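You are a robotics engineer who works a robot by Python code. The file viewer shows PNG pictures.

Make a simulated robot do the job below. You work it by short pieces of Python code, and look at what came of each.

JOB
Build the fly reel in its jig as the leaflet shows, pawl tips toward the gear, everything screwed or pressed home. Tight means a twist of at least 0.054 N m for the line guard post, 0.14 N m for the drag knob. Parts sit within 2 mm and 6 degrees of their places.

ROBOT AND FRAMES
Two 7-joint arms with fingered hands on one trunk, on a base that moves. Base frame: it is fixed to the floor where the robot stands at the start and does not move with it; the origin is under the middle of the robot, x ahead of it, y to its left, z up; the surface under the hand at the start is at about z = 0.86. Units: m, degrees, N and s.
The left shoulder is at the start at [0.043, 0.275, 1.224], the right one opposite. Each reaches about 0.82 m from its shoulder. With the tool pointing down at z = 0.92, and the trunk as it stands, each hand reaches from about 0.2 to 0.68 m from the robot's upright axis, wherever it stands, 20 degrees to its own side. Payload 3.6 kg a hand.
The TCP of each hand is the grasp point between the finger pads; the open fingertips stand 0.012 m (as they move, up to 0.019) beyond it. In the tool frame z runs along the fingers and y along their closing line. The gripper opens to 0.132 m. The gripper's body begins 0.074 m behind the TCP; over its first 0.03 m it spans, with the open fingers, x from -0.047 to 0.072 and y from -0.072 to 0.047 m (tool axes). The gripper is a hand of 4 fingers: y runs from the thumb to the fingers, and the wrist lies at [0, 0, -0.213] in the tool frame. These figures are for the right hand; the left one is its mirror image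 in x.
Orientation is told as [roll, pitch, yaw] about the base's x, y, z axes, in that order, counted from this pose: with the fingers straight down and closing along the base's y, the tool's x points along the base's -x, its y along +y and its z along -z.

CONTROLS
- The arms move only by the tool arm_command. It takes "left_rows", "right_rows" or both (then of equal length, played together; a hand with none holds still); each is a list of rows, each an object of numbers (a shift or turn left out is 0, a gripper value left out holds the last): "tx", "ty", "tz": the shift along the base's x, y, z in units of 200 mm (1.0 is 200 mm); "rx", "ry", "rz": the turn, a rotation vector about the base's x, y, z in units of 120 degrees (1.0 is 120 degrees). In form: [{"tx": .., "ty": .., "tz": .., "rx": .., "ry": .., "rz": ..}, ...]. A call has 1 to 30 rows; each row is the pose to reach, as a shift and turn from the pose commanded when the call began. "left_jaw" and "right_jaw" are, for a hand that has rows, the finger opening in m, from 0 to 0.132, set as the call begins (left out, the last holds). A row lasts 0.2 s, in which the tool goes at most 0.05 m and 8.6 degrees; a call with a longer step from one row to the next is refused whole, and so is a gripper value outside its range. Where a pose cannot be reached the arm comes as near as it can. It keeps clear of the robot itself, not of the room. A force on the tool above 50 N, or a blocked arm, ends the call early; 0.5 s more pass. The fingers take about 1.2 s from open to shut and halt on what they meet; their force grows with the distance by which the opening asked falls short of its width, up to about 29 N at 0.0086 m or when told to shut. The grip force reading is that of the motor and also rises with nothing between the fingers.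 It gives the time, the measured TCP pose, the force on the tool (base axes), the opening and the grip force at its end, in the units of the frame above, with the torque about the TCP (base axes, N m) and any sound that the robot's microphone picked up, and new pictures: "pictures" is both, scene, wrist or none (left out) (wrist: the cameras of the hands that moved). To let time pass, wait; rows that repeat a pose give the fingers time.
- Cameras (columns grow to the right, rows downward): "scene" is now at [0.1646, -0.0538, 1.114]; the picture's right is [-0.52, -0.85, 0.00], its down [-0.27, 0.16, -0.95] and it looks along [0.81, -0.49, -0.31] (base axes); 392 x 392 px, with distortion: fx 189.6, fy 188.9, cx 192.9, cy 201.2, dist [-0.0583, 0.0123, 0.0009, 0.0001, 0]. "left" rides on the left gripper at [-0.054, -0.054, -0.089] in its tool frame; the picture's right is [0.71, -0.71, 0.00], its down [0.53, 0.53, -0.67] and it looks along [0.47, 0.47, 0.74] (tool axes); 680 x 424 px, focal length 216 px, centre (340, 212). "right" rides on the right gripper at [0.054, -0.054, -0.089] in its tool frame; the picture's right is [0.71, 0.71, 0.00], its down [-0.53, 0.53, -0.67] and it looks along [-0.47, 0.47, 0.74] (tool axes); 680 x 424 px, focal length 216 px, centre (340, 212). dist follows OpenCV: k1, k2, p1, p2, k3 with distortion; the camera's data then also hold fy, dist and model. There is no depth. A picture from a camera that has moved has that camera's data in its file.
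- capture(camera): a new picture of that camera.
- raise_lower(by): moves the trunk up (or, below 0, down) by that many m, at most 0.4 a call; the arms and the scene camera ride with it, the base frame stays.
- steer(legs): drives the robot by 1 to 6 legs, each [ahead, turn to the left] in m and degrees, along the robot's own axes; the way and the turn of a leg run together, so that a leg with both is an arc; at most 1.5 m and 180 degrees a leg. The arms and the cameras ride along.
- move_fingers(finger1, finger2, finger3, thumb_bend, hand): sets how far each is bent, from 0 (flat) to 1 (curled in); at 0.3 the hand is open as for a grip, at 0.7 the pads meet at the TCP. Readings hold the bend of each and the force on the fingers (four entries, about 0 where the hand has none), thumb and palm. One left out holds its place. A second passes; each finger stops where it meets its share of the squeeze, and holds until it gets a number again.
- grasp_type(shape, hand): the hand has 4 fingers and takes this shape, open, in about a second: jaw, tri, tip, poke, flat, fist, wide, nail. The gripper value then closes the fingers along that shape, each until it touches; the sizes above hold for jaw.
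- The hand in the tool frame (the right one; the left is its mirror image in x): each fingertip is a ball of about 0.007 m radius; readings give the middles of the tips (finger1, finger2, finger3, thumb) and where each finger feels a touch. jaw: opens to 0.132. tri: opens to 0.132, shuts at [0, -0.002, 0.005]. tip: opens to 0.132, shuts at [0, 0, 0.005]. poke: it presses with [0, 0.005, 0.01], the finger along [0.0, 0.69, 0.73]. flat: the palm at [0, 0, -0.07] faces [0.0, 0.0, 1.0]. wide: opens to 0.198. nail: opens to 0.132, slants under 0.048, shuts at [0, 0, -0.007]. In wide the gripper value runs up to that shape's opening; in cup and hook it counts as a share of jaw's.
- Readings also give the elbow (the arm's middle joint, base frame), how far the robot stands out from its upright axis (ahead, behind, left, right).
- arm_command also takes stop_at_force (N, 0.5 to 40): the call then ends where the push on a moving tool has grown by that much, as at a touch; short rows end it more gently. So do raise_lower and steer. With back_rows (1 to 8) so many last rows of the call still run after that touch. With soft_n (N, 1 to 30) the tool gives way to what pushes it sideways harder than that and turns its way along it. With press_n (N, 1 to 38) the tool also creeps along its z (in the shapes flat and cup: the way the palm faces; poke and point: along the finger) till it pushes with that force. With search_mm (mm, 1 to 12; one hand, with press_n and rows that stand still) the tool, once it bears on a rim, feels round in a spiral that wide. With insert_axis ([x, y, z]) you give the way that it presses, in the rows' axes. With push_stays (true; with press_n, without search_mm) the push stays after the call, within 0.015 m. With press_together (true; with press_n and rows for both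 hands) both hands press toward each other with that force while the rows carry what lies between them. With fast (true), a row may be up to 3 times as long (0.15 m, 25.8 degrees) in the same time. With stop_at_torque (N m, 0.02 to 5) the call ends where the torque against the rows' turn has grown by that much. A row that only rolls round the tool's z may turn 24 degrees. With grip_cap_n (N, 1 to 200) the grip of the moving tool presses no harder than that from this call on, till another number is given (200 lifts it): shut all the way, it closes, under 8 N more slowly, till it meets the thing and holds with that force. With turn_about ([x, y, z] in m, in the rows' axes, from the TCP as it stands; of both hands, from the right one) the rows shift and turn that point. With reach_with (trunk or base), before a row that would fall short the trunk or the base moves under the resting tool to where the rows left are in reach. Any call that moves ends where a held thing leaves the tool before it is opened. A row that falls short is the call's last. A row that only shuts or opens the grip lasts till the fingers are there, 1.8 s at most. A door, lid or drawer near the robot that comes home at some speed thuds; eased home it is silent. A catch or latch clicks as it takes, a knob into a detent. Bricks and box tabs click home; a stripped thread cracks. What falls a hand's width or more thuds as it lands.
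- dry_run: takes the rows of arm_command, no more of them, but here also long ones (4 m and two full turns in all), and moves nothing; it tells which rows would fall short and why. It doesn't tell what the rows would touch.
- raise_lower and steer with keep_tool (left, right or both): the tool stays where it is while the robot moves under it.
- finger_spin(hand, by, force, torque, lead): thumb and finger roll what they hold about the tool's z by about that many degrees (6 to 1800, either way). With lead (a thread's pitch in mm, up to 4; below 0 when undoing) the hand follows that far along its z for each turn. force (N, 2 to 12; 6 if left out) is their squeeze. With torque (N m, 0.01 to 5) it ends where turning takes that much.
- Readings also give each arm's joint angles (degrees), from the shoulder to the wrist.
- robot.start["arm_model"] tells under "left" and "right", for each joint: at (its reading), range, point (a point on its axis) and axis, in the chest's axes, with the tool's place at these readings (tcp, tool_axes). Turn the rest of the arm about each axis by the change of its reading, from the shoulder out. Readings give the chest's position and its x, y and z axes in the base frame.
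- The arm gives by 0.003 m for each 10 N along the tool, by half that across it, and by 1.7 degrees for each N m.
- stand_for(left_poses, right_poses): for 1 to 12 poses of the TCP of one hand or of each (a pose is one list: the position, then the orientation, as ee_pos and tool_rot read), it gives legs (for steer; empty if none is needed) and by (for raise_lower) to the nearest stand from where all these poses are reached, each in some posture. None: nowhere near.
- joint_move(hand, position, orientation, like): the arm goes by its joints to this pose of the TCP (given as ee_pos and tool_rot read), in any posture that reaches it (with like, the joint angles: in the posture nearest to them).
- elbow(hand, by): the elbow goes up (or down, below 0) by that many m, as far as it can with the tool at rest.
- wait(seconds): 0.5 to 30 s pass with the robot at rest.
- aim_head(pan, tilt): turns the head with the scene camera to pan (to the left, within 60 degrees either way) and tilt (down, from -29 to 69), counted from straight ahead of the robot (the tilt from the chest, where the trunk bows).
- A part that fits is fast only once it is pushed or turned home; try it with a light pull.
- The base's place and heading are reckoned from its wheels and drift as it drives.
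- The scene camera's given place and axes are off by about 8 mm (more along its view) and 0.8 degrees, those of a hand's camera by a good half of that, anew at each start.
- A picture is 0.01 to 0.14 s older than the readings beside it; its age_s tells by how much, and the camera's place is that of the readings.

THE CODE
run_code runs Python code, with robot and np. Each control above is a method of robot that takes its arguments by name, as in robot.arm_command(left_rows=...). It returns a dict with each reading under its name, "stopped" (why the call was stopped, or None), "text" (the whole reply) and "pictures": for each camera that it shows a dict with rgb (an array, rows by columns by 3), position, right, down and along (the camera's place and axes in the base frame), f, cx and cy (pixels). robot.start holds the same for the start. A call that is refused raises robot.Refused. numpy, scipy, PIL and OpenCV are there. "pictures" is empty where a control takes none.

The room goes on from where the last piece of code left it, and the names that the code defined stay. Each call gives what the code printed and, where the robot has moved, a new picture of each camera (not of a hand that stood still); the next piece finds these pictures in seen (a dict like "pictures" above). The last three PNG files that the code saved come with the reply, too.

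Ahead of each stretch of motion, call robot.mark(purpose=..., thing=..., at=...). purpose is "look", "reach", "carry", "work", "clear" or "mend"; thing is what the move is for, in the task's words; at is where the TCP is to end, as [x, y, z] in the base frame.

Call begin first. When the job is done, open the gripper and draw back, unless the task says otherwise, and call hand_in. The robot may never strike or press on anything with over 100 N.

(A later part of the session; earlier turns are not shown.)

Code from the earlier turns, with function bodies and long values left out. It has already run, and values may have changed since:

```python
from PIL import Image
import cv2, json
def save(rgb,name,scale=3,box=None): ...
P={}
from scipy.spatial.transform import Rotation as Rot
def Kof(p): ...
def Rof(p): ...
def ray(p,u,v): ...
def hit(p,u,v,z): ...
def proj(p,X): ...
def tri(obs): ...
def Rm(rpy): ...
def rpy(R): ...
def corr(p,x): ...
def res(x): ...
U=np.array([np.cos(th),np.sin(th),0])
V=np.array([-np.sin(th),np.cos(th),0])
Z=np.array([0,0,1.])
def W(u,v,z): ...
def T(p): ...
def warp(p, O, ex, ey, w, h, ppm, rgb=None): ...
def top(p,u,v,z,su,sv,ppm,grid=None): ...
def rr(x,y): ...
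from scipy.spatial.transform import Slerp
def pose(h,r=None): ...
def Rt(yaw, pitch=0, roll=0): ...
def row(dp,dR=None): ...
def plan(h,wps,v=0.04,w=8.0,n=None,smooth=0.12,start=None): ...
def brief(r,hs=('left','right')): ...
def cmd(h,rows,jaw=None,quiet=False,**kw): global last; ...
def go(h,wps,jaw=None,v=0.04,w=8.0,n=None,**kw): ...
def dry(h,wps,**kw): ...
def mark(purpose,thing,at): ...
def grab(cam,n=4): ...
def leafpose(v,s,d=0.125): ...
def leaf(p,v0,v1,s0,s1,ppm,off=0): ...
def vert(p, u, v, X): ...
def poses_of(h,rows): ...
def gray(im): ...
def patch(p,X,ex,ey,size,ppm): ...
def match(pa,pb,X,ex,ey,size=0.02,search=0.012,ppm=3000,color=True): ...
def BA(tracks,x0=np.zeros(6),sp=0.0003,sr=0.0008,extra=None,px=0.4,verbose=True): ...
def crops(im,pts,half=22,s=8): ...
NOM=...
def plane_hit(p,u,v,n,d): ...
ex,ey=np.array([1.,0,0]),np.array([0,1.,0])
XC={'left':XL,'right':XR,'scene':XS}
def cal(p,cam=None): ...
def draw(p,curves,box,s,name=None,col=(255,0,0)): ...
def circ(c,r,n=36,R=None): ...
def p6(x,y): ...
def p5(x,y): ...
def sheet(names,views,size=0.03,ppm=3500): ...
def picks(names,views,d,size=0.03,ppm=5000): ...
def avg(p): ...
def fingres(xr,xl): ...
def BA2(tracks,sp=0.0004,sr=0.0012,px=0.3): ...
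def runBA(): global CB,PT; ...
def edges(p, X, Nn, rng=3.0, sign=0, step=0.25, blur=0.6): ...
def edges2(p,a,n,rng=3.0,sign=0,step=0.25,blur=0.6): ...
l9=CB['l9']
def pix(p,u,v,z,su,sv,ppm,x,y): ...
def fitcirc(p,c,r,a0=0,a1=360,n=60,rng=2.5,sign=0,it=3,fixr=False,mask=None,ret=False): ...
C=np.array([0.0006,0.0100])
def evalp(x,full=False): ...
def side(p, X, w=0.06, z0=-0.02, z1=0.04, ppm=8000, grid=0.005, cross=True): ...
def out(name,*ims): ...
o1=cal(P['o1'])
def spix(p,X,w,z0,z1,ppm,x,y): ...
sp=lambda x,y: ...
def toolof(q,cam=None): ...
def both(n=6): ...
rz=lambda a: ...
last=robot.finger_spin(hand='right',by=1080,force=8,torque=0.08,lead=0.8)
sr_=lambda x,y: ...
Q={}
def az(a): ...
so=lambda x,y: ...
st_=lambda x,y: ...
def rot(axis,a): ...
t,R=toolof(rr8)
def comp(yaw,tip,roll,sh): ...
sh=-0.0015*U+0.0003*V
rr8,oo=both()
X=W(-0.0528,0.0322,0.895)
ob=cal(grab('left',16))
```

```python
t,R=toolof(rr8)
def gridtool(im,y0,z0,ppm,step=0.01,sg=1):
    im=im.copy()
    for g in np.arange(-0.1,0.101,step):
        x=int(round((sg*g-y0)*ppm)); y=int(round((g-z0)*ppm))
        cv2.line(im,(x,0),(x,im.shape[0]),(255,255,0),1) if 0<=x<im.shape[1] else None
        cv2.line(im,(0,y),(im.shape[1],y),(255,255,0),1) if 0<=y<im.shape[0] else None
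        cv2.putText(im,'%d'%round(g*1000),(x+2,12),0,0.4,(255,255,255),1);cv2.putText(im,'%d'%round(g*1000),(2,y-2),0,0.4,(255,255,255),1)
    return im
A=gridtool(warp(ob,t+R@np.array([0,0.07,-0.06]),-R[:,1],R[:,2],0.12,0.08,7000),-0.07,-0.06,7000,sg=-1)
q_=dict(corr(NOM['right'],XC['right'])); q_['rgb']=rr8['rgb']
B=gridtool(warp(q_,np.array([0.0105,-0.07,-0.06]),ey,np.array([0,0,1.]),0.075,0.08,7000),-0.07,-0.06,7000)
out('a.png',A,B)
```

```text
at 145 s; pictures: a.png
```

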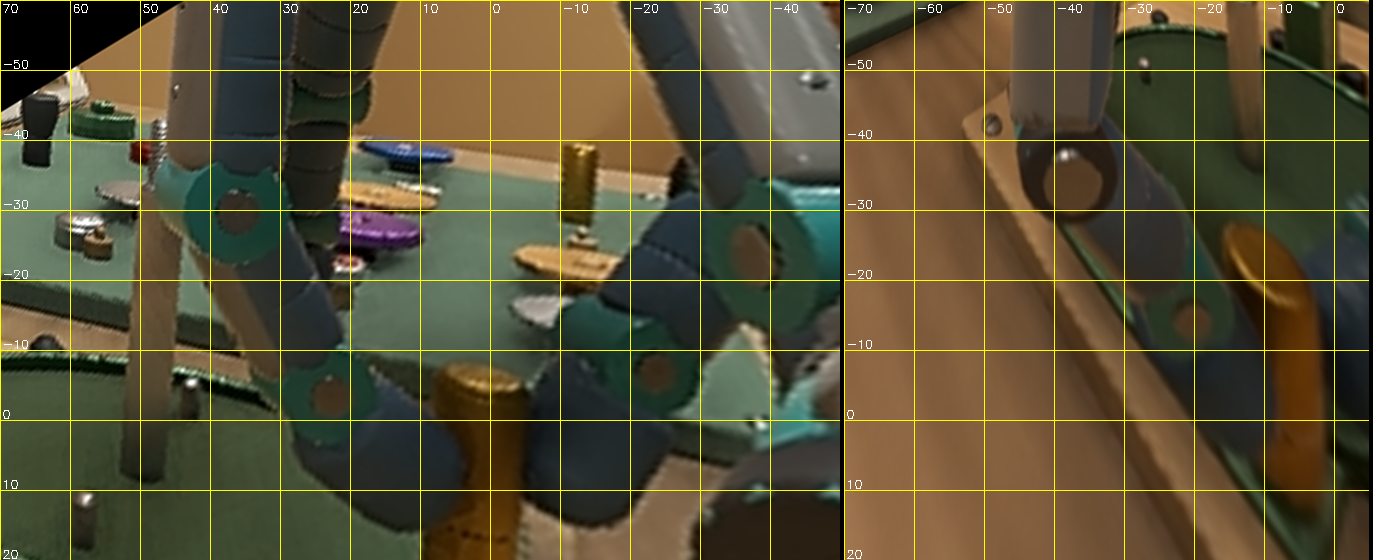

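```python
mark('mend','line guard post',W(-0.0523,0.031,0.913))
cmd('right',[row(-0.0011*V)]*2,quiet=True)
p0,Ra=pose('right'); Rn=Rt(300.5)
d=0.006*Z+0.001*U-0.001*V
cmd('right',[row(0*Z),row(0*Z),row(d*.5,Slerp([0,1],Rot.from_matrix([np.eye(3),Rn@Ra.T]))(0.5).as_matrix()),row(d,Rn@Ra.T)],jaw=0.024)
last=robot.move_fingers(hand='right',finger1=0.62,finger3=0.62); brief(last,('right',))
print(last['right_fingertips'],last['right_finger forces'],last.get('right_touch'),last['right_bend'])
rr8,oo=both()
t,R=toolof(rr8)
def postoff(rr,oo,X,zt):
    c_,r_,e=fitcirc(rr,np.array([X[0],X[1],zt]),0.0052,sign=0,rng=2); t,R=toolof(rr)
    print('post top',T(c_)*1000,round(r_*1000,2),round(e,2),'tool',T(t)*1000); return c_-t
postoff(rr8,oo,W(-0.0526,0.031,0),0.9135)
out('a.png',side(rr8,W(-0.0526,0.031,0.9),0.05,-0.035,0.035,11000),side(oo,W(-0.0526,0.031,0.9),0.05,-0.035,0.035,11000))
```

```text
t 148.0 stopped: None
right uvz [-52.   32.  913.1] rpy [  0.   -0.2 -59.3] F [0.1, -0.5, -0.1] M [0.01, -0.01, -0.04] gap 0.0233 grip 0.1 q [83.9, 26.3, -87.0, 110.0, -99.0, 77.3, -109.6]
  >> right joints allow a turn about the tool's z of: [290.0, -60.0]
t 149.2 stopped: None
right uvz [-51.9  31.8 913.1] rpy [  0.   -0.2 -59.3] F [-0.5, 0.0, 0.2] M [0.0, 0.01, 0.03] gap 0.0612 grip 0.0 q [83.9, 26.3, -87.0, 110.0, -99.0, 77.3, -109.7]
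[[0.0736, -0.0004, 0.005], [-0.0006, 0.019, 0.005], [-0.0743, 0.0005, 0.0062], [-0.0003, -0.0199, 0.0059]] [0.0, 0.1, 0.0, 0.1, 0.0, 0.0] None [0.28, 0.63, 0.27, 0.63]
post top [-51.0186  31.8663 913.5   ] 5.32 0.13 tool [-51.429   31.9041 913.1515]
at 149 s; pictures: scene, right, a.png
```

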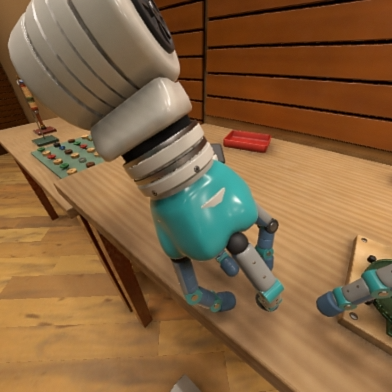

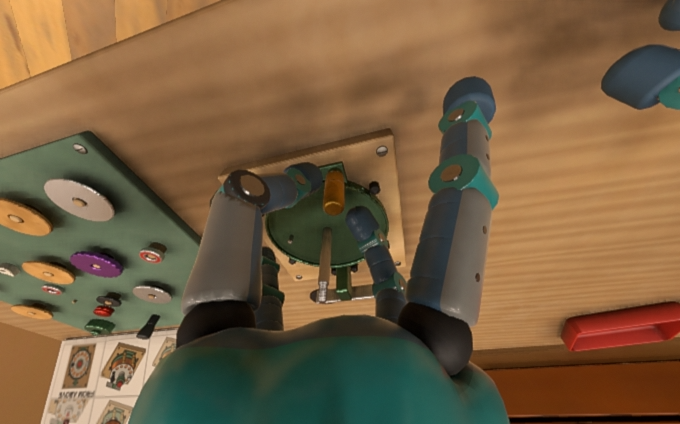

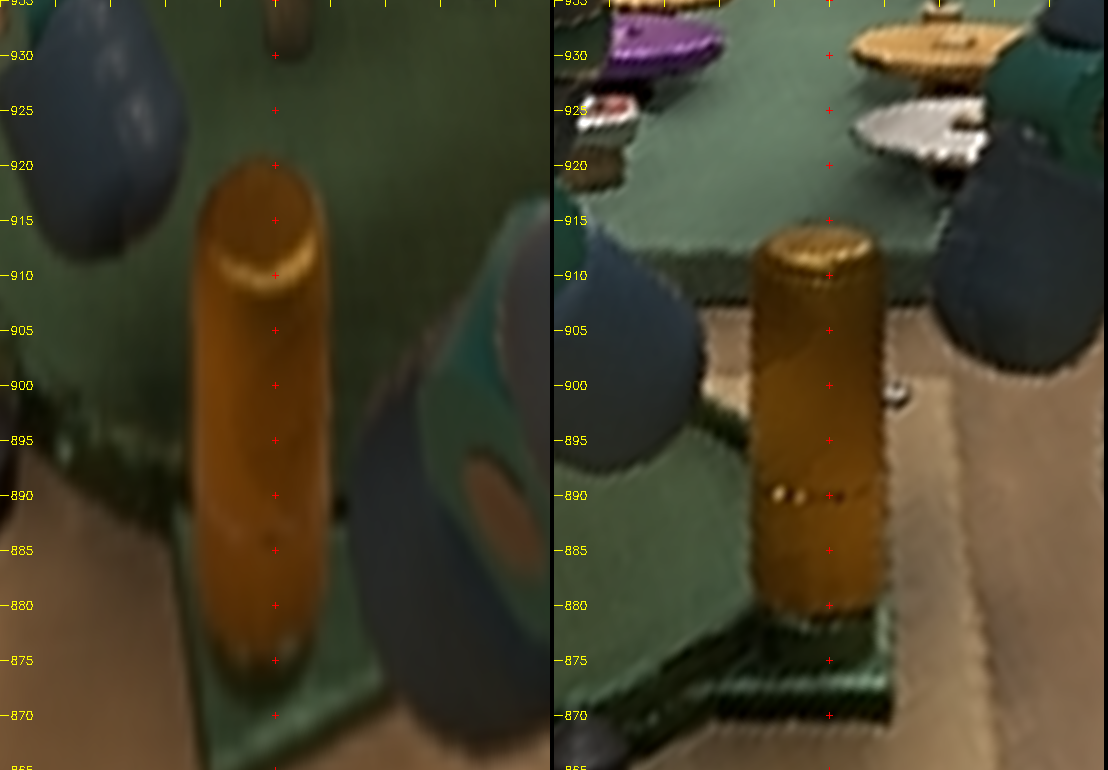

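```python
last=robot.grasp_type(shape='jaw',hand='right')
cmd('right',[row(0.0003*U)]*3,jaw=0.0,grip_cap_n=8)
print(last['right_fingertips'],last['right_finger forces'],last.get('right_touch'),last['right_bend'])
```

```text
t 155.6 stopped: None
right uvz [-52.1  31.7 912.8] rpy [ -0.1  -0.2 -59.3] F [0.0, 0.3, -0.2] M [-0.02, 0.02, 0.0] gap 0.0085 grip 7.9 q [83.9, 26.3, -87.1, 110.0, -99.0, 77.3, -109.7]
  >> right joints allow a turn about the tool's z of: [290.0, -60.0]
[[0.01, -0.0002, 0.0046], [0.0003, 0.0115, 0.0057], [-0.0106, 0.0001, 0.0037], [0.0001, -0.0086, 0.005]] [6.0, 6.7, 5.9, 0.0, 7.4, 0.1] [[0.0056, -0.0005, 0.005], [-0.0003, 0.0081, 0.0052], [-0.0056, 0.0006, 0.0035], [-0.0001, -0.0054, 0.0038]] [0.68, 0.67, 0.68, 0.68]
at 156 s; pictures: scene, right
```

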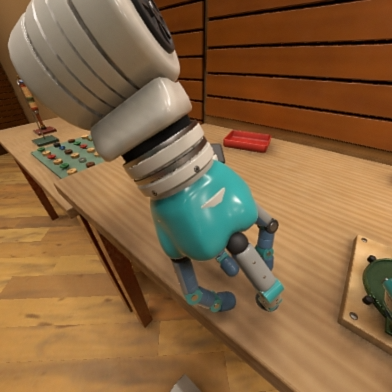

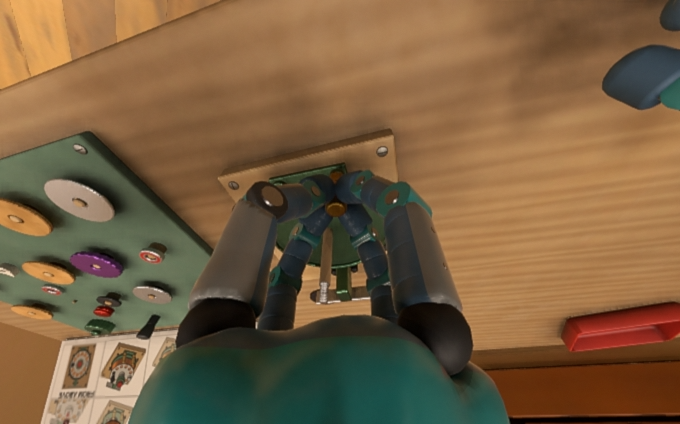

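```python
def gripc(h='right'):
    f=np.array(last[h+'_fingertips']); return np.array([(f[0,0]+f[2,0])/2,(f[1,1]+f[3,1])/2,0])
def turnrows(total,step,c_tool,lead=0.0,h='right'):
    # total>0: clockwise from above, about the upright through c_tool
    c=pose(h)[1]@c_tool; c[2]=0; n=int(np.ceil(abs(total)/step)); rows=[]
    for i in range(1,n+1):
        a=total*i/n; R=rz(-a); rows.append(row(c-R@c-Z*lead*a/360,R))
    return rows
def info(h='right'): print('tips',last[h+'_fingertips'],'ff',last[h+'_finger forces'],'touch',last.get(h+'_touch'))
mark('work','line guard post',pose('right')[0]-0.001*Z)
try: cmd('right',turnrows(270,13.5,np.array([-0.0002,0.0014,0]),0.0008),stop_at_torque=0.07)
except robot.Refused as e:
    print(e); cmd('right',turnrows(252,8.4,np.array([-0.0002,0.0014,0]),0.0008),stop_at_torque=0.07)
info()
rr8,oo=both(10)
out('a.png',side(oo,W(-0.0517,0.0315,0.895),0.04,-0.027,0.023,16000,0.002,False),side(oo,W(C[0],C[1],0.9),0.1,-0.045,0.055,8000))
```

```text
t 160.1 stopped: None
right uvz [-51.1  29.4 912.7] rpy [-0.2 -0.2 30.3] F [0.4, 0.2, 0.1] M [0.02, 0.0, -0.02] gap 0.0082 grip 8.0 q [64.0, 21.8, -67.4, 109.9, -112.5, 99.3, 154.4]
  >> right joints allow a turn about the tool's z of: [20.0, -330.0]
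tips [[0.01, -0.0002, 0.0046], [0.0003, 0.0115, 0.0057], [-0.0097, -0.0004, 0.0047], [0.0001, -0.0086, 0.005]] ff [6.6, 7.4, 7.0, 0.1, 6.8, 0.0] touch [[0.0059, 0.0005, 0.0041], [0.0006, 0.0082, 0.0048], [-0.0063, 0.0007, 0.0046], [0.0009, -0.0044, 0.0045]]
at 160 s; pictures: scene, right, a.png
```

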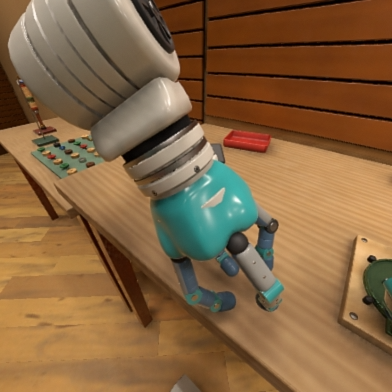

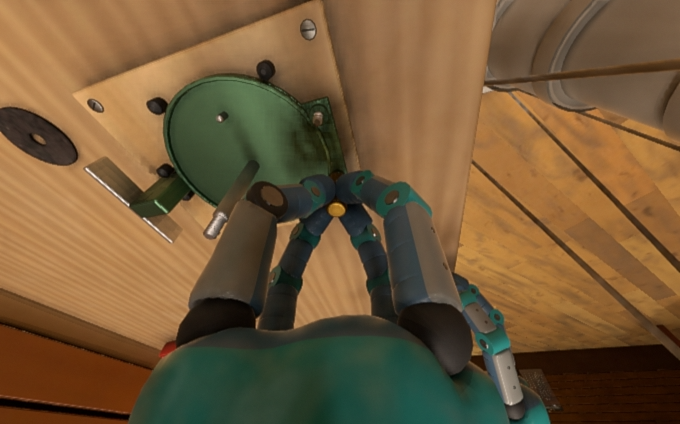

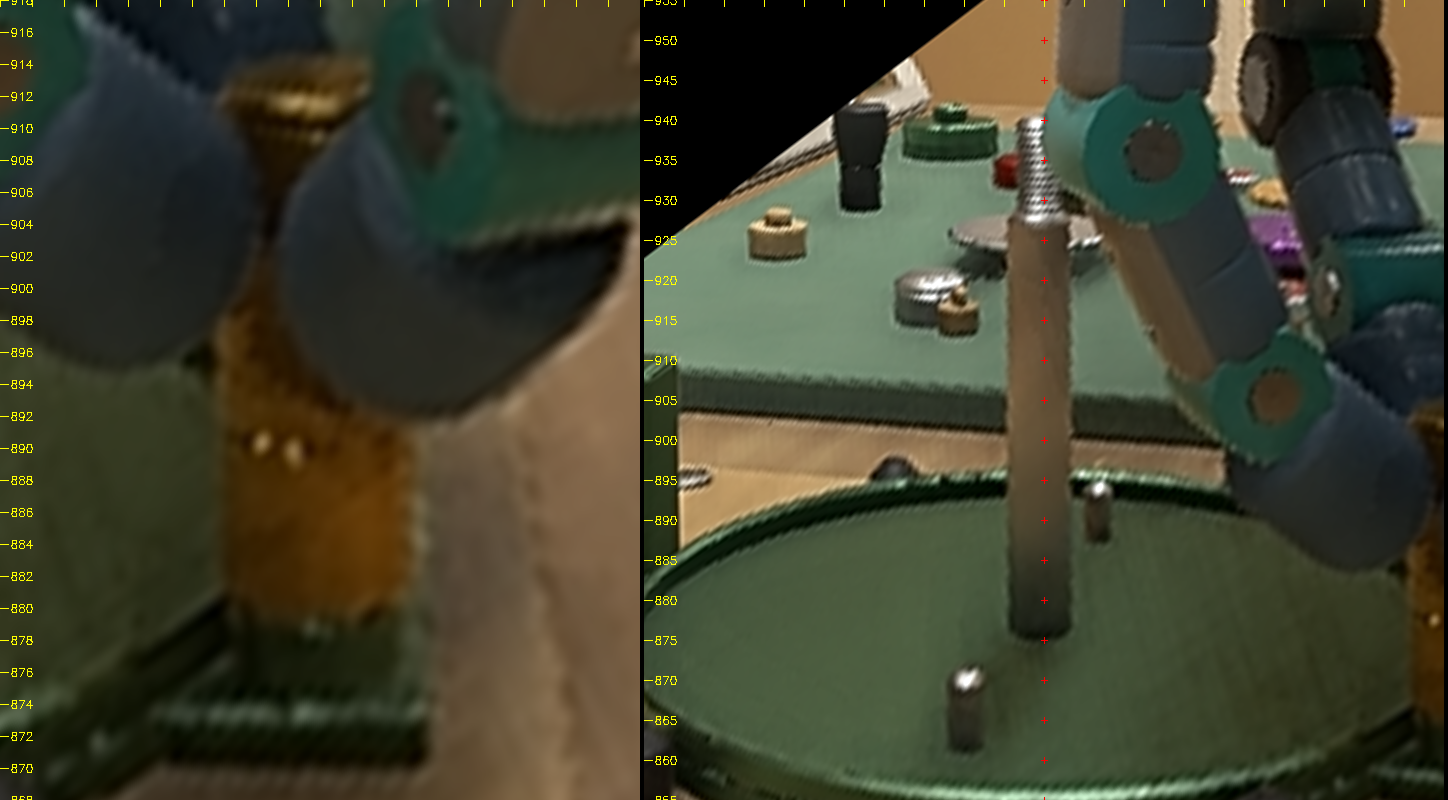

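```python
def back(total,jaw,step=20):
    c=pose('right')[1]@gripc(); c[2]=0; n=int(np.ceil(total/step))
    rows=[row(c*0.3),row(c)]+[row(c,rz(total*i/n)) for i in range(1,n+1)]
    cmd('right',rows,jaw=jaw,stop_at_torque=0.08); info()
def stroke(total,tq,lead,cap,step=13.5):
    cmd('right',[row(0*Z)],jaw=0.0,grip_cap_n=cap,quiet=True); info()
    cmd('right',turnrows(total,step,gripc(),lead),stop_at_torque=tq); info()
back(280,0.018)
rr8,oo=both(4); postoff(rr8,oo,W(-0.0526,0.031,0),0.9128)
out('a.png',side(rr8,W(-0.0526,0.031,0.9),0.05,-0.035,0.035,11000),side(oo,W(-0.0526,0.031,0.9),0.05,-0.035,0.035,11000))
```

```text
t 164.6 stopped: None
right uvz [-51.6  32.1 913.2] rpy [ -0.   -0.1 -49.4] F [-0.1, -0.4, -0.4] M [0.01, 0.03, 0.0] gap 0.0188 grip 0.0 q [85.0, 26.4, -88.0, 110.0, -98.4, 76.2, -119.4]
  >> right joints allow a turn about the tool's z of: [300.0, -50.0]
tips [[0.0154, 0.0002, 0.0048], [-0.0006, 0.0155, 0.0055], [-0.0152, 0.0002, 0.0048], [0.0002, -0.0154, 0.0041]] ff [0.1, 0.0, 0.1, 0.0, 0.0, 0.1] touch None
post top [-50.6703  31.9083 912.8   ] 5.26 0.09 tool [-51.3318  31.4206 913.6483]
at 165 s; pictures: scene, right, a.png
```

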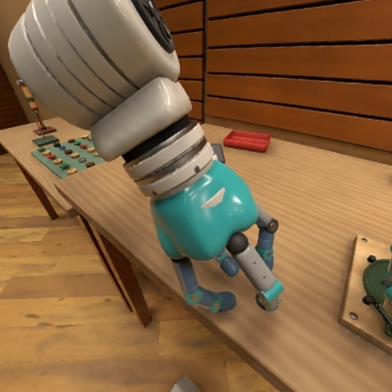

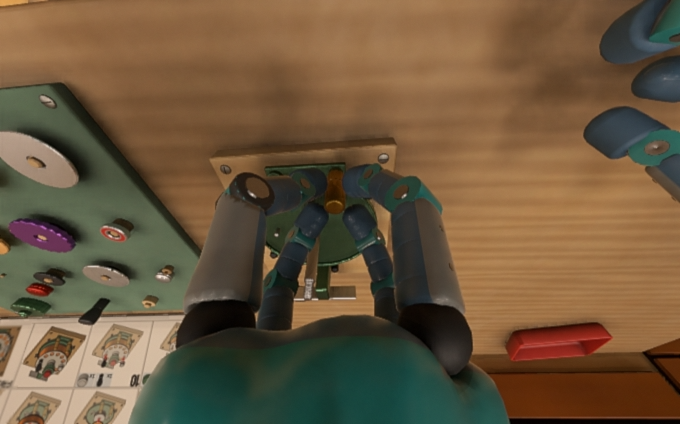

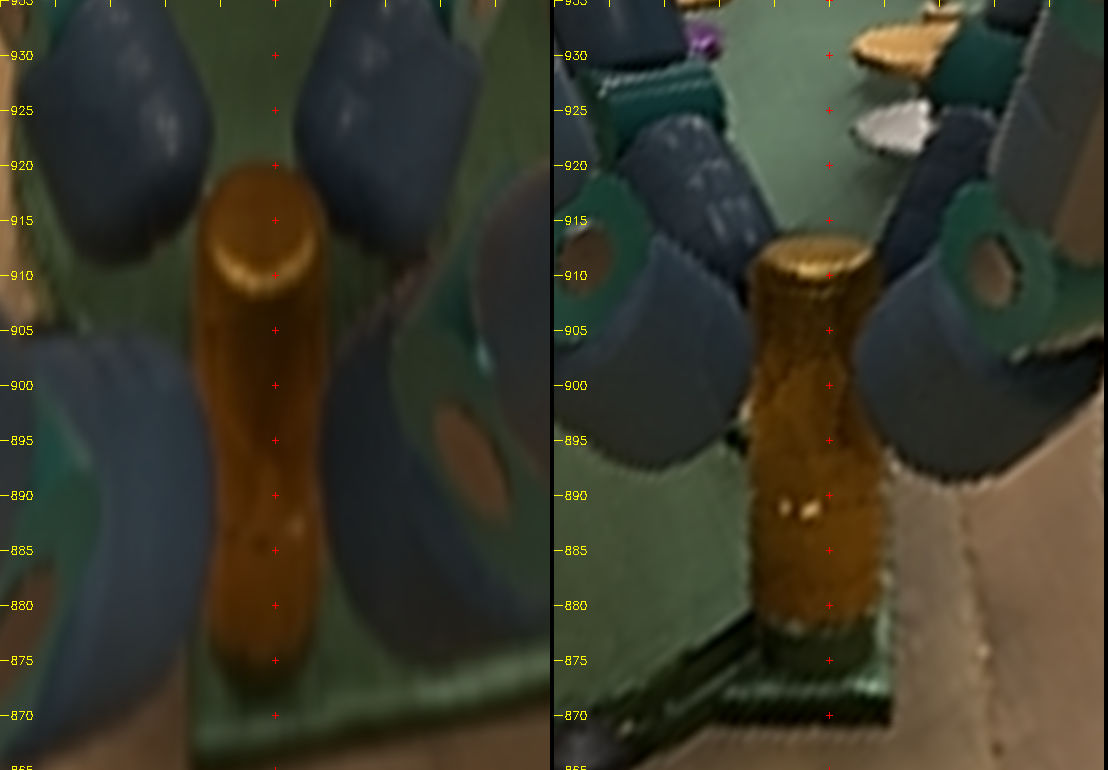

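```python
stroke(288,0.075,0.0008,8,step=12)
rr8,oo=both(10)
out('a.png',side(oo,W(-0.0517,0.0315,0.895),0.04,-0.027,0.023,16000,0.002,False),side(oo,W(C[0],C[1],0.9),0.1,-0.045,0.055,8000))
```

```text
tips [[0.0101, -0.0003, 0.0052], [-0.0003, 0.0108, 0.0045], [-0.0098, 0.0003, 0.005], [0.0001, -0.0099, 0.0048]] ff [7.5, 6.3, 7.9, 0.0, 7.0, 0.1] touch [[0.0058, 0.0005, 0.0043], [0.0, 0.0066, 0.0043], [-0.0061, 0.0004, 0.0046], [0.0001, -0.0063, 0.0054]]
t 168.2 stopped: stopped in row 10 (right hand): the torque grew by the amount asked; the commanded pose is now the measured one
right uvz [-52.2  32.6 912. ] rpy [  -0.1   -0.2 -155.4] F [-0.6, 0.8, 2.9] M [-0.02, -0.01, 0.07] gap 0.0083 grip 7.8 q [79.0, 25.8, -82.2, 109.6, -101.7, 82.4, -15.0]
  >> right joints allow a turn about the tool's z of: [200.0, -160.0]
  >> stopped in row 10 (right hand): the torque grew by the amount asked; the commanded pose is now the measured one
tips [[0.0101, -0.0003, 0.0052], [0.0004, 0.0103, 0.0051], [-0.0098, 0.0003, 0.005], [0.0001, -0.0099, 0.0048]] ff [8.2, 7.2, 8.0, 0.0, 7.8, 0.0] touch [[0.0064, -0.0001, 0.0041], [-0.0006, 0.0054, 0.0052], [-0.0051, 0.0002, 0.0052], [-0.0003, -0.0064, 0.0052]]
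at 168 s; pictures: scene, right, a.png
```

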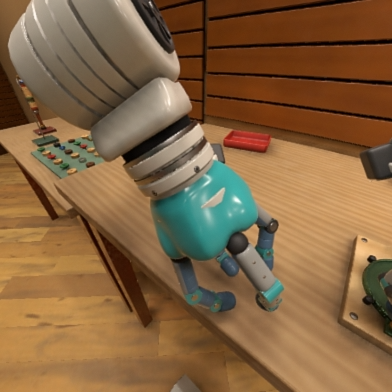

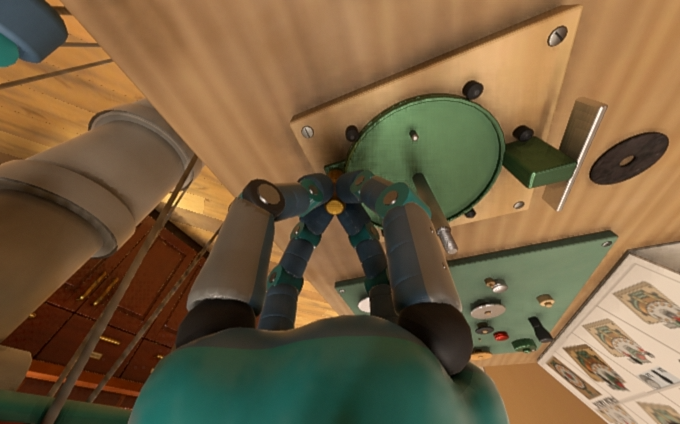

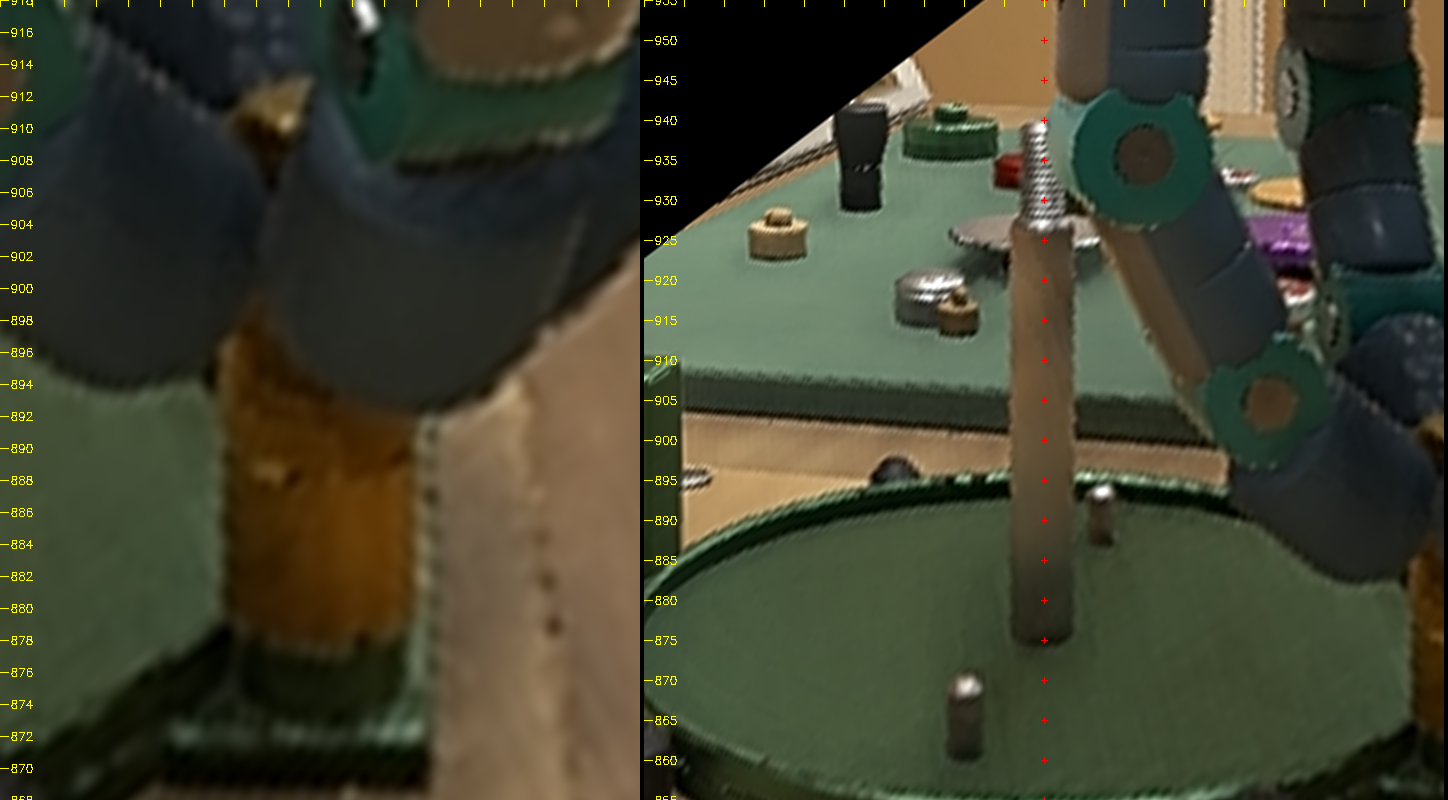

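```python
last=robot.aim_head(pan=-22,tilt=42); print(last['right_ft_torque'],last['right_contact_force'])
for i in range(3):
    last=robot.wait(seconds=0.5); print(last['right_ft_torque'],last['right_contact_force'],last.get('right_mean force'))
print([l for l in last['text'].split('\n') if 'mean' in l])
```

```text
[-0.02, -0.01, 0.05] [0.1, 2.0, 2.4]
[0.02, -0.01, 0.06] [-1.3, 0.7, 2.7] [-0.35, 1.28, 1.66]
[-0.03, 0.03, 0.04] [0.1, 0.1, 1.9] [-0.21, 1.04, 2.43]
[0.0, 0.04, 0.05] [-0.3, -0.1, 2.4] [-0.52, -0.41, 2.28]
['left_mean force: [-0.14, -0.34, -0.18]', 'right_mean force: [-0.52, -0.41, 2.28]']
at 171 s; pictures: scene
```

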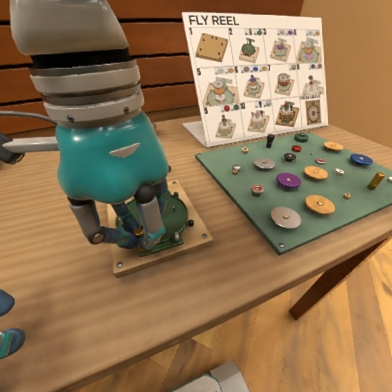

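```python
cmd('right',turnrows(10,2.5,gripc(),0.0008),stop_at_torque=0.04); info()
last=robot.wait(seconds=0.5); print(last['right_ft_torque'],last['right_contact_force'],last.get('right_mean force'))
```

```text
t 172.6 stopped: stopped in row 3 (right hand): the torque grew by the amount asked; the commanded pose is now the measured one
right uvz [-52.7  32.7 912.2] rpy [  -0.2   -0.4 -159.2] F [0.1, -1.2, 2.1] M [0.02, 0.0, 0.06] gap 0.0078 grip 8.0 q [78.8, 25.7, -81.9, 109.6, -101.8, 82.7, -11.2]
  >> right joints allow a turn about the tool's z of: [190.0, -160.0]
  >> stopped in row 3 (right hand): the torque grew by the amount asked; the commanded pose is now the measured one
tips [[0.0109, 0.0006, 0.0061], [0.0008, 0.0105, 0.0045], [-0.0093, 0.0, 0.0063], [0.0001, -0.0099, 0.0048]] ff [8.8, 7.7, 8.1, 0.1, 7.1, 0.1] touch [[0.0066, 0.0, 0.0067], [0.0, 0.0062, 0.0049], [-0.0053, 0.0001, 0.0062], [0.0008, -0.0056, 0.0053]]
[0.01, 0.02, 0.06] [-0.7, -0.8, 1.0] [0.22, -0.94, 2.07]
at 173 s; pictures: scene, right
```

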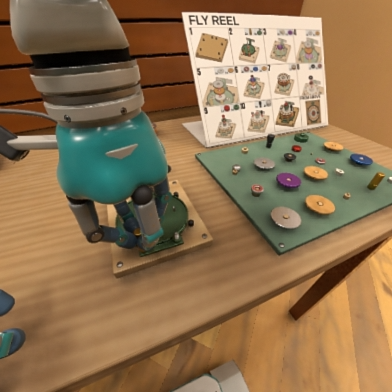

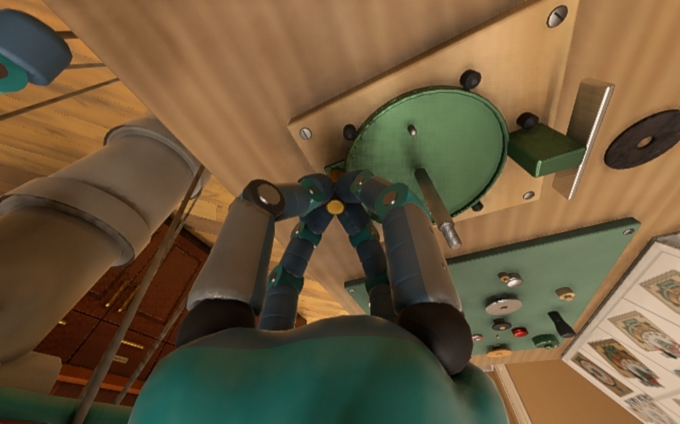

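```python
def tq(n=2):
    global last
    m=[last['right_ft_torque'][2]]
    for i in range(n):
        last=robot.wait(seconds=0.5); m.append(last['right_ft_torque'][2])
    print('Mz',m,np.mean(m),last.get('right_mean force'))
cmd('right',turnrows(12,3,gripc(),0.0008),stop_at_torque=0.09); info(); tq(2)
```

```text
t 174.4 stopped: None
right uvz [-52.4  33.  912.1] rpy [  -0.1   -0.3 -171. ] F [0.6, -1.1, 2.3] M [0.01, -0.04, 0.11] gap 0.0077 grip 7.8 q [78.0, 25.5, -81.2, 109.6, -102.3, 83.5, 0.4]
  >> right joints allow a turn about the tool's z of: [180.0, -170.0]
tips [[0.0102, 0.0001, 0.0046], [0.0008, 0.0105, 0.0045], [-0.0096, 0.0005, 0.0064], [0.0001, -0.0099, 0.0048]] ff [8.6, 8.0, 8.6, 0.0, 7.1, 0.1] touch [[0.0063, 0.0003, 0.0039], [-0.0004, 0.0071, 0.0055], [-0.0062, 0.0003, 0.0058], [-0.0005, -0.0062, 0.0045]]
Mz [0.11, 0.12, 0.09] 0.10666666666666665 [0.83, -1.59, 1.73]
at 175 s; pictures: scene, right
```

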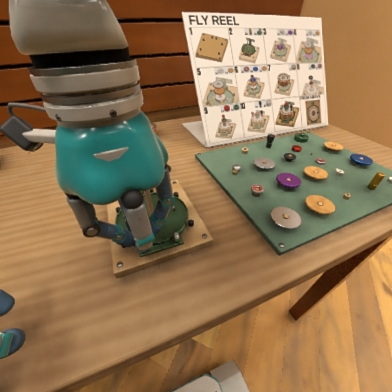

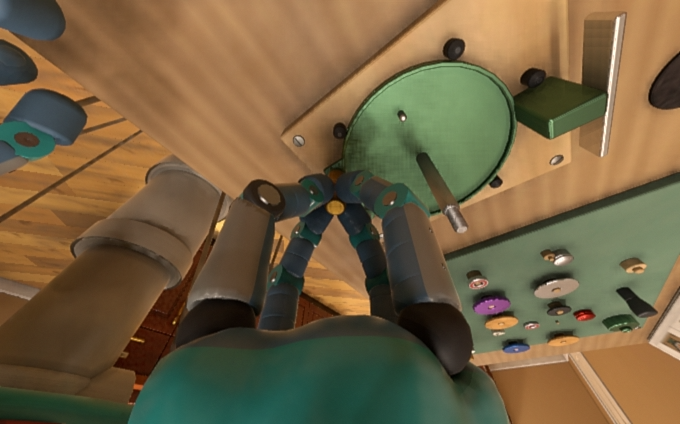

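```python
p0,Ra=pose('right')
mark('clear','line guard post',p0+0.04*Z)
cmd('right',[row(0*Z),row(0.003*Z),row(0.015*Z),row(0.03*Z)],jaw=0.02,quiet=True)
P['r9']=grab('right',6); r9=cal(P['r9']); P['o3']=grab('left',8)
PA=W(-0.0728,-0.3686,0.8995)
mark('reach','line guard post',PA)
p0,Ra=pose('right')
go('right',[(p0+0.02*Z-0.02*V,None,0.025),(PA+0.055*Z+0.02*V,Rt(225)),(PA+0.016*Z,None,0.02)],jaw=0.03)
P['r10']=grab('right',6); rr8=cal(P['r10']); postoff(rr8,oo,PA,0.8995)
out('a.png',top(r9,-0.02,0.01,0.890,0.12,0.12,7000,0.01),side(rr8,PA,0.04,-0.04,0.02,11000))
out('b.png',side(cal(P['o3']),W(C[0],C[1],0.9),0.15,-0.05,0.05,9000))
```

```text
t 180.4 stopped: None
right uvz [ -73.4 -369.8  914.3] rpy [  -0.2    0.  -135.2] F [0.0, -0.4, 0.1] M [-0.02, -0.03, -0.01] gap 0.0305 grip 0.1 q [54.2, 97.8, -78.5, 127.0, -96.8, 61.6, -91.0]
  >> right joints allow a turn about the tool's z of: [260.0, -80.0]
post top [ -73.0032 -369.6539  899.5   ] 4.96 0.14 tool [ -73.6038 -370.2193  914.506 ]
at 180 s; pictures: scene, right, a.png, b.png
```

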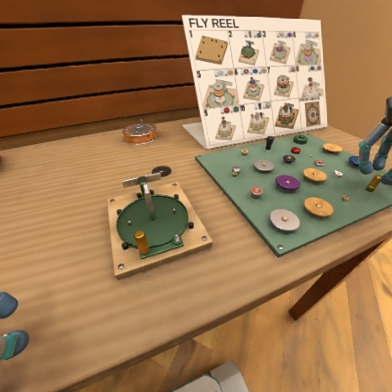

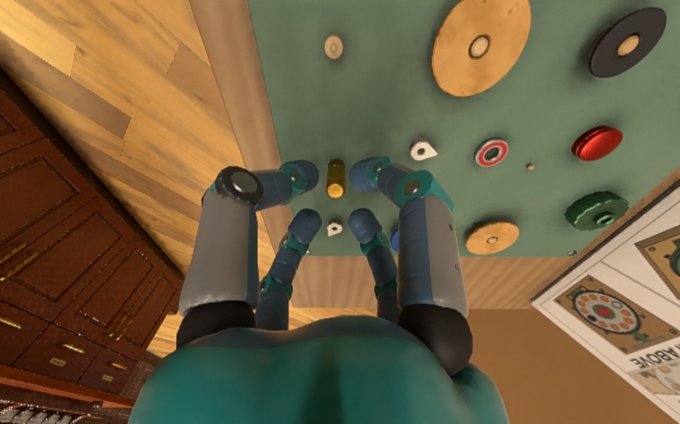

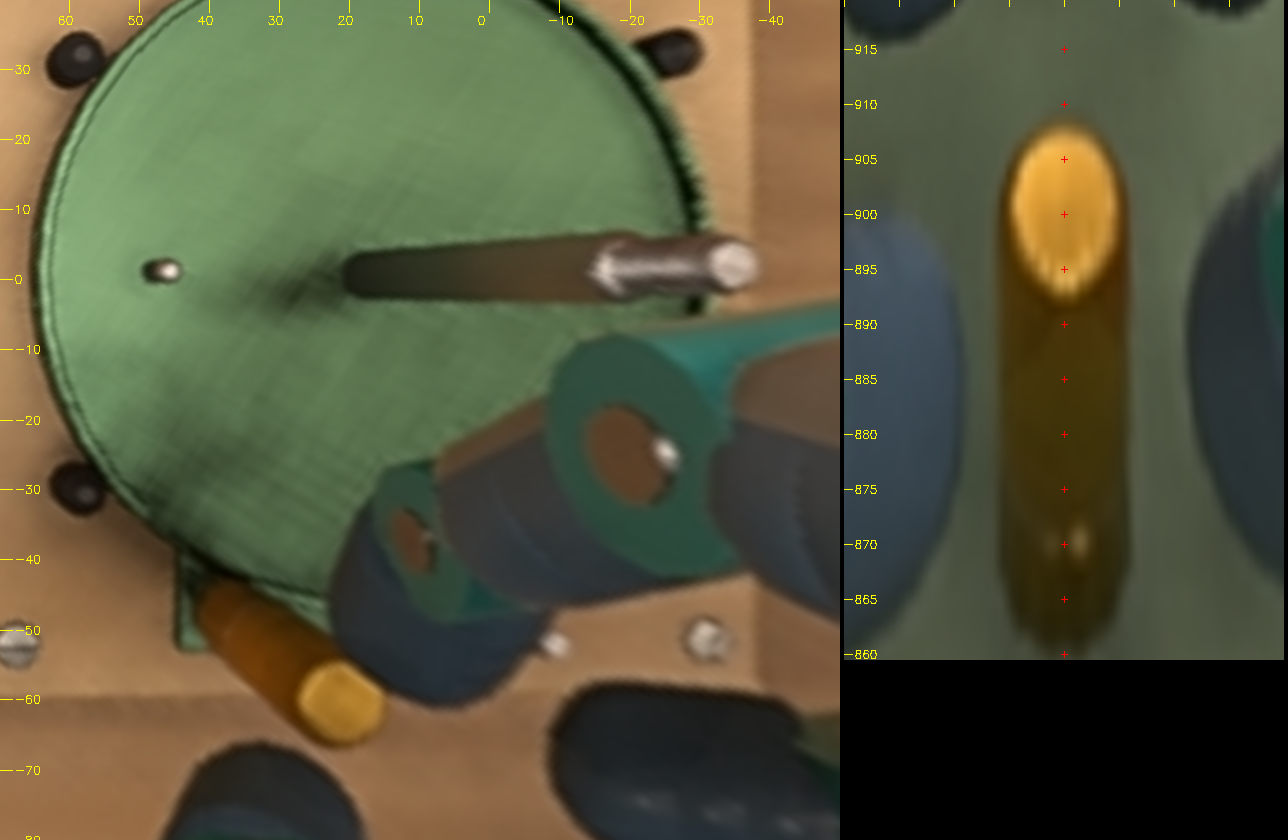

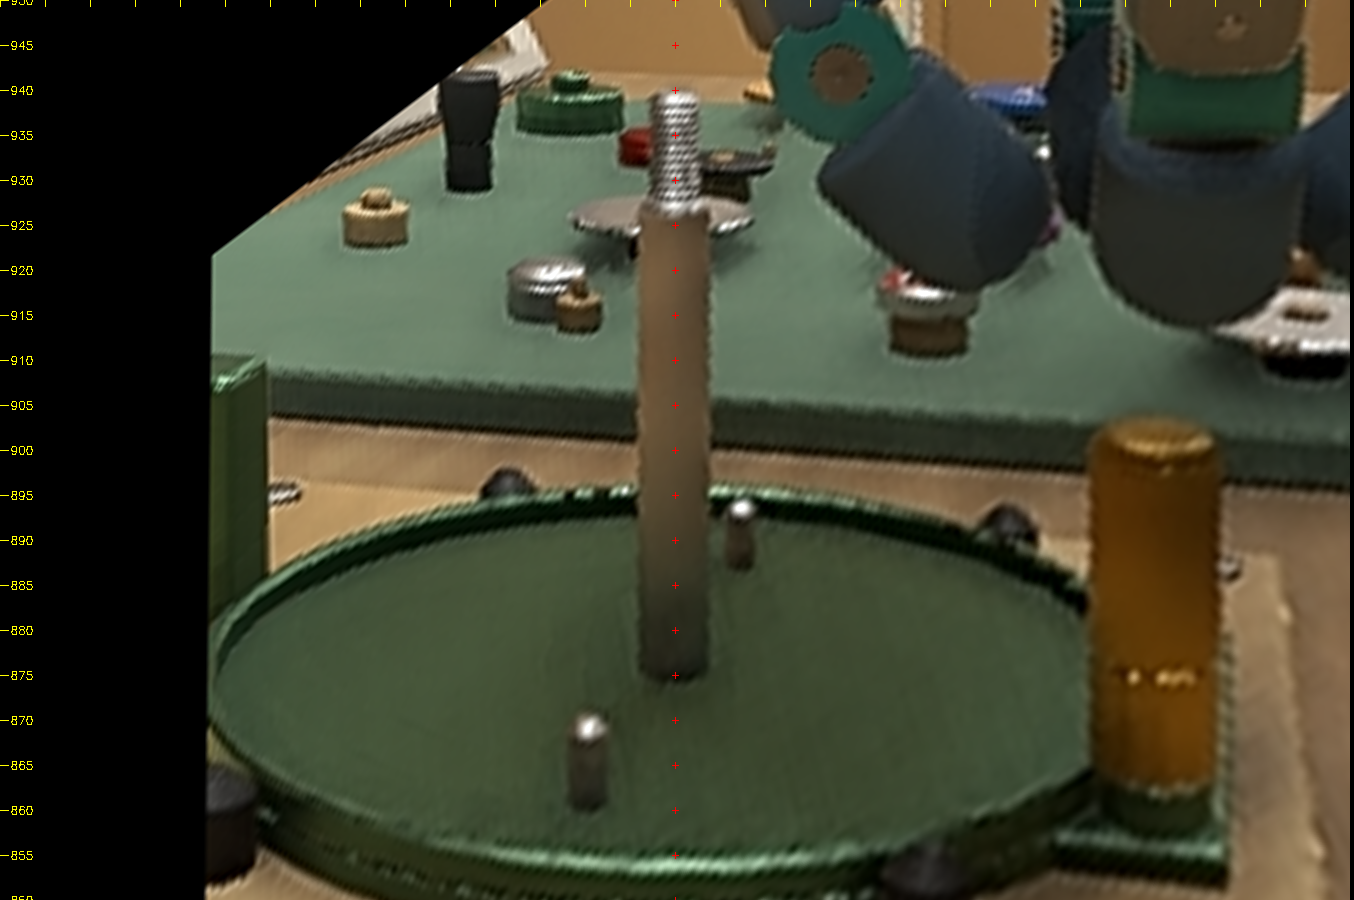

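```python
d=0.0006*U+0.0005*V
cmd('right',[row(d-0.008*Z),row(d-0.0155*Z)],quiet=True)
cmd('right',[row(0*Z)],jaw=0.0,grip_cap_n=8); info()
P['r11']=grab('right',6); zpick=pose('right')[0][2]
c_t=gripc(); SR=W(-0.052,-0.0095,0.890); Rn=Rt(350)
tg=SR+0.040*Z-Rn@c_t
mark('carry','line guard post',SR+0.025*Z)
p0,Ra=pose('right')
go('right',[(p0+0.02*Z,None,0.01),(p0+0.055*Z+0.03*V,None),(tg+0.03*Z-0.04*V,Rn),(tg+0.012*Z,None,0.02),(tg,None,0.008)],v=0.035)
info()
rr8,oo=both(); P['r12']=rr8
out('a.png',side(rr8,SR,0.05,-0.025,0.055,11000),side(oo,SR,0.05,-0.025,0.055,11000))
out('b.png',*[cv2.resize(p['rgb'][130:250,285:385],None,fx=7,fy=7,interpolation=cv2.INTER_CUBIC) for p in (P['r11'],rr8)])
```

```text
t 182.7 stopped: None
right uvz [ -73.4 -366.9  900.6] rpy [  -0.1    0.  -135.2] F [0.1, -0.7, 1.5] M [0.0, -0.03, 0.01] gap 0.0102 grip 7.8 q [52.8, 96.2, -79.2, 126.2, -99.1, 60.5, -89.8]
  >> right joints allow a turn about the tool's z of: [260.0, -80.0]
tips [[0.0084, 0.0001, 0.0053], [0.0004, 0.0092, 0.0052], [-0.0131, -0.0005, 0.0052], [-0.0003, -0.0112, 0.0051]] ff [6.2, 6.5, 6.5, 0.1, 5.7, 0.0] touch [[0.0042, -0.0001, 0.0048], [-0.0015, 0.0046, 0.0052], [-0.0082, -0.0002, 0.0055], [-0.0001, -0.0064, 0.0039]]
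t 187.8 stopped: None
right uvz [-53.   -8.8 932.4] rpy [  0.1   0.3 -10.3] F [-0.3, -0.4, -0.3] M [-0.02, 0.03, -0.03] gap 0.0103 grip 7.8 q [78.0, 33.9, -81.1, 117.0, -101.1, 82.9, -161.0]
  >> right joints allow a turn about the tool's z of: [340.0, -10.0]
tips [[0.007, 0.0001, 0.0043], [0.0004, 0.0092, 0.0052], [-0.0131, -0.0005, 0.0052], [-0.0003, -0.0112, 0.0051]] ff [5.9, 7.3, 7.8, 0.0, 6.7, 0.1] touch [[0.004, -0.0001, 0.0046], [-0.0012, 0.0053, 0.0046], [-0.008, -0.0004, 0.0037], [-0.0004, -0.0061, 0.0042]]
at 188 s; pictures: scene, right, a.png, b.png
```

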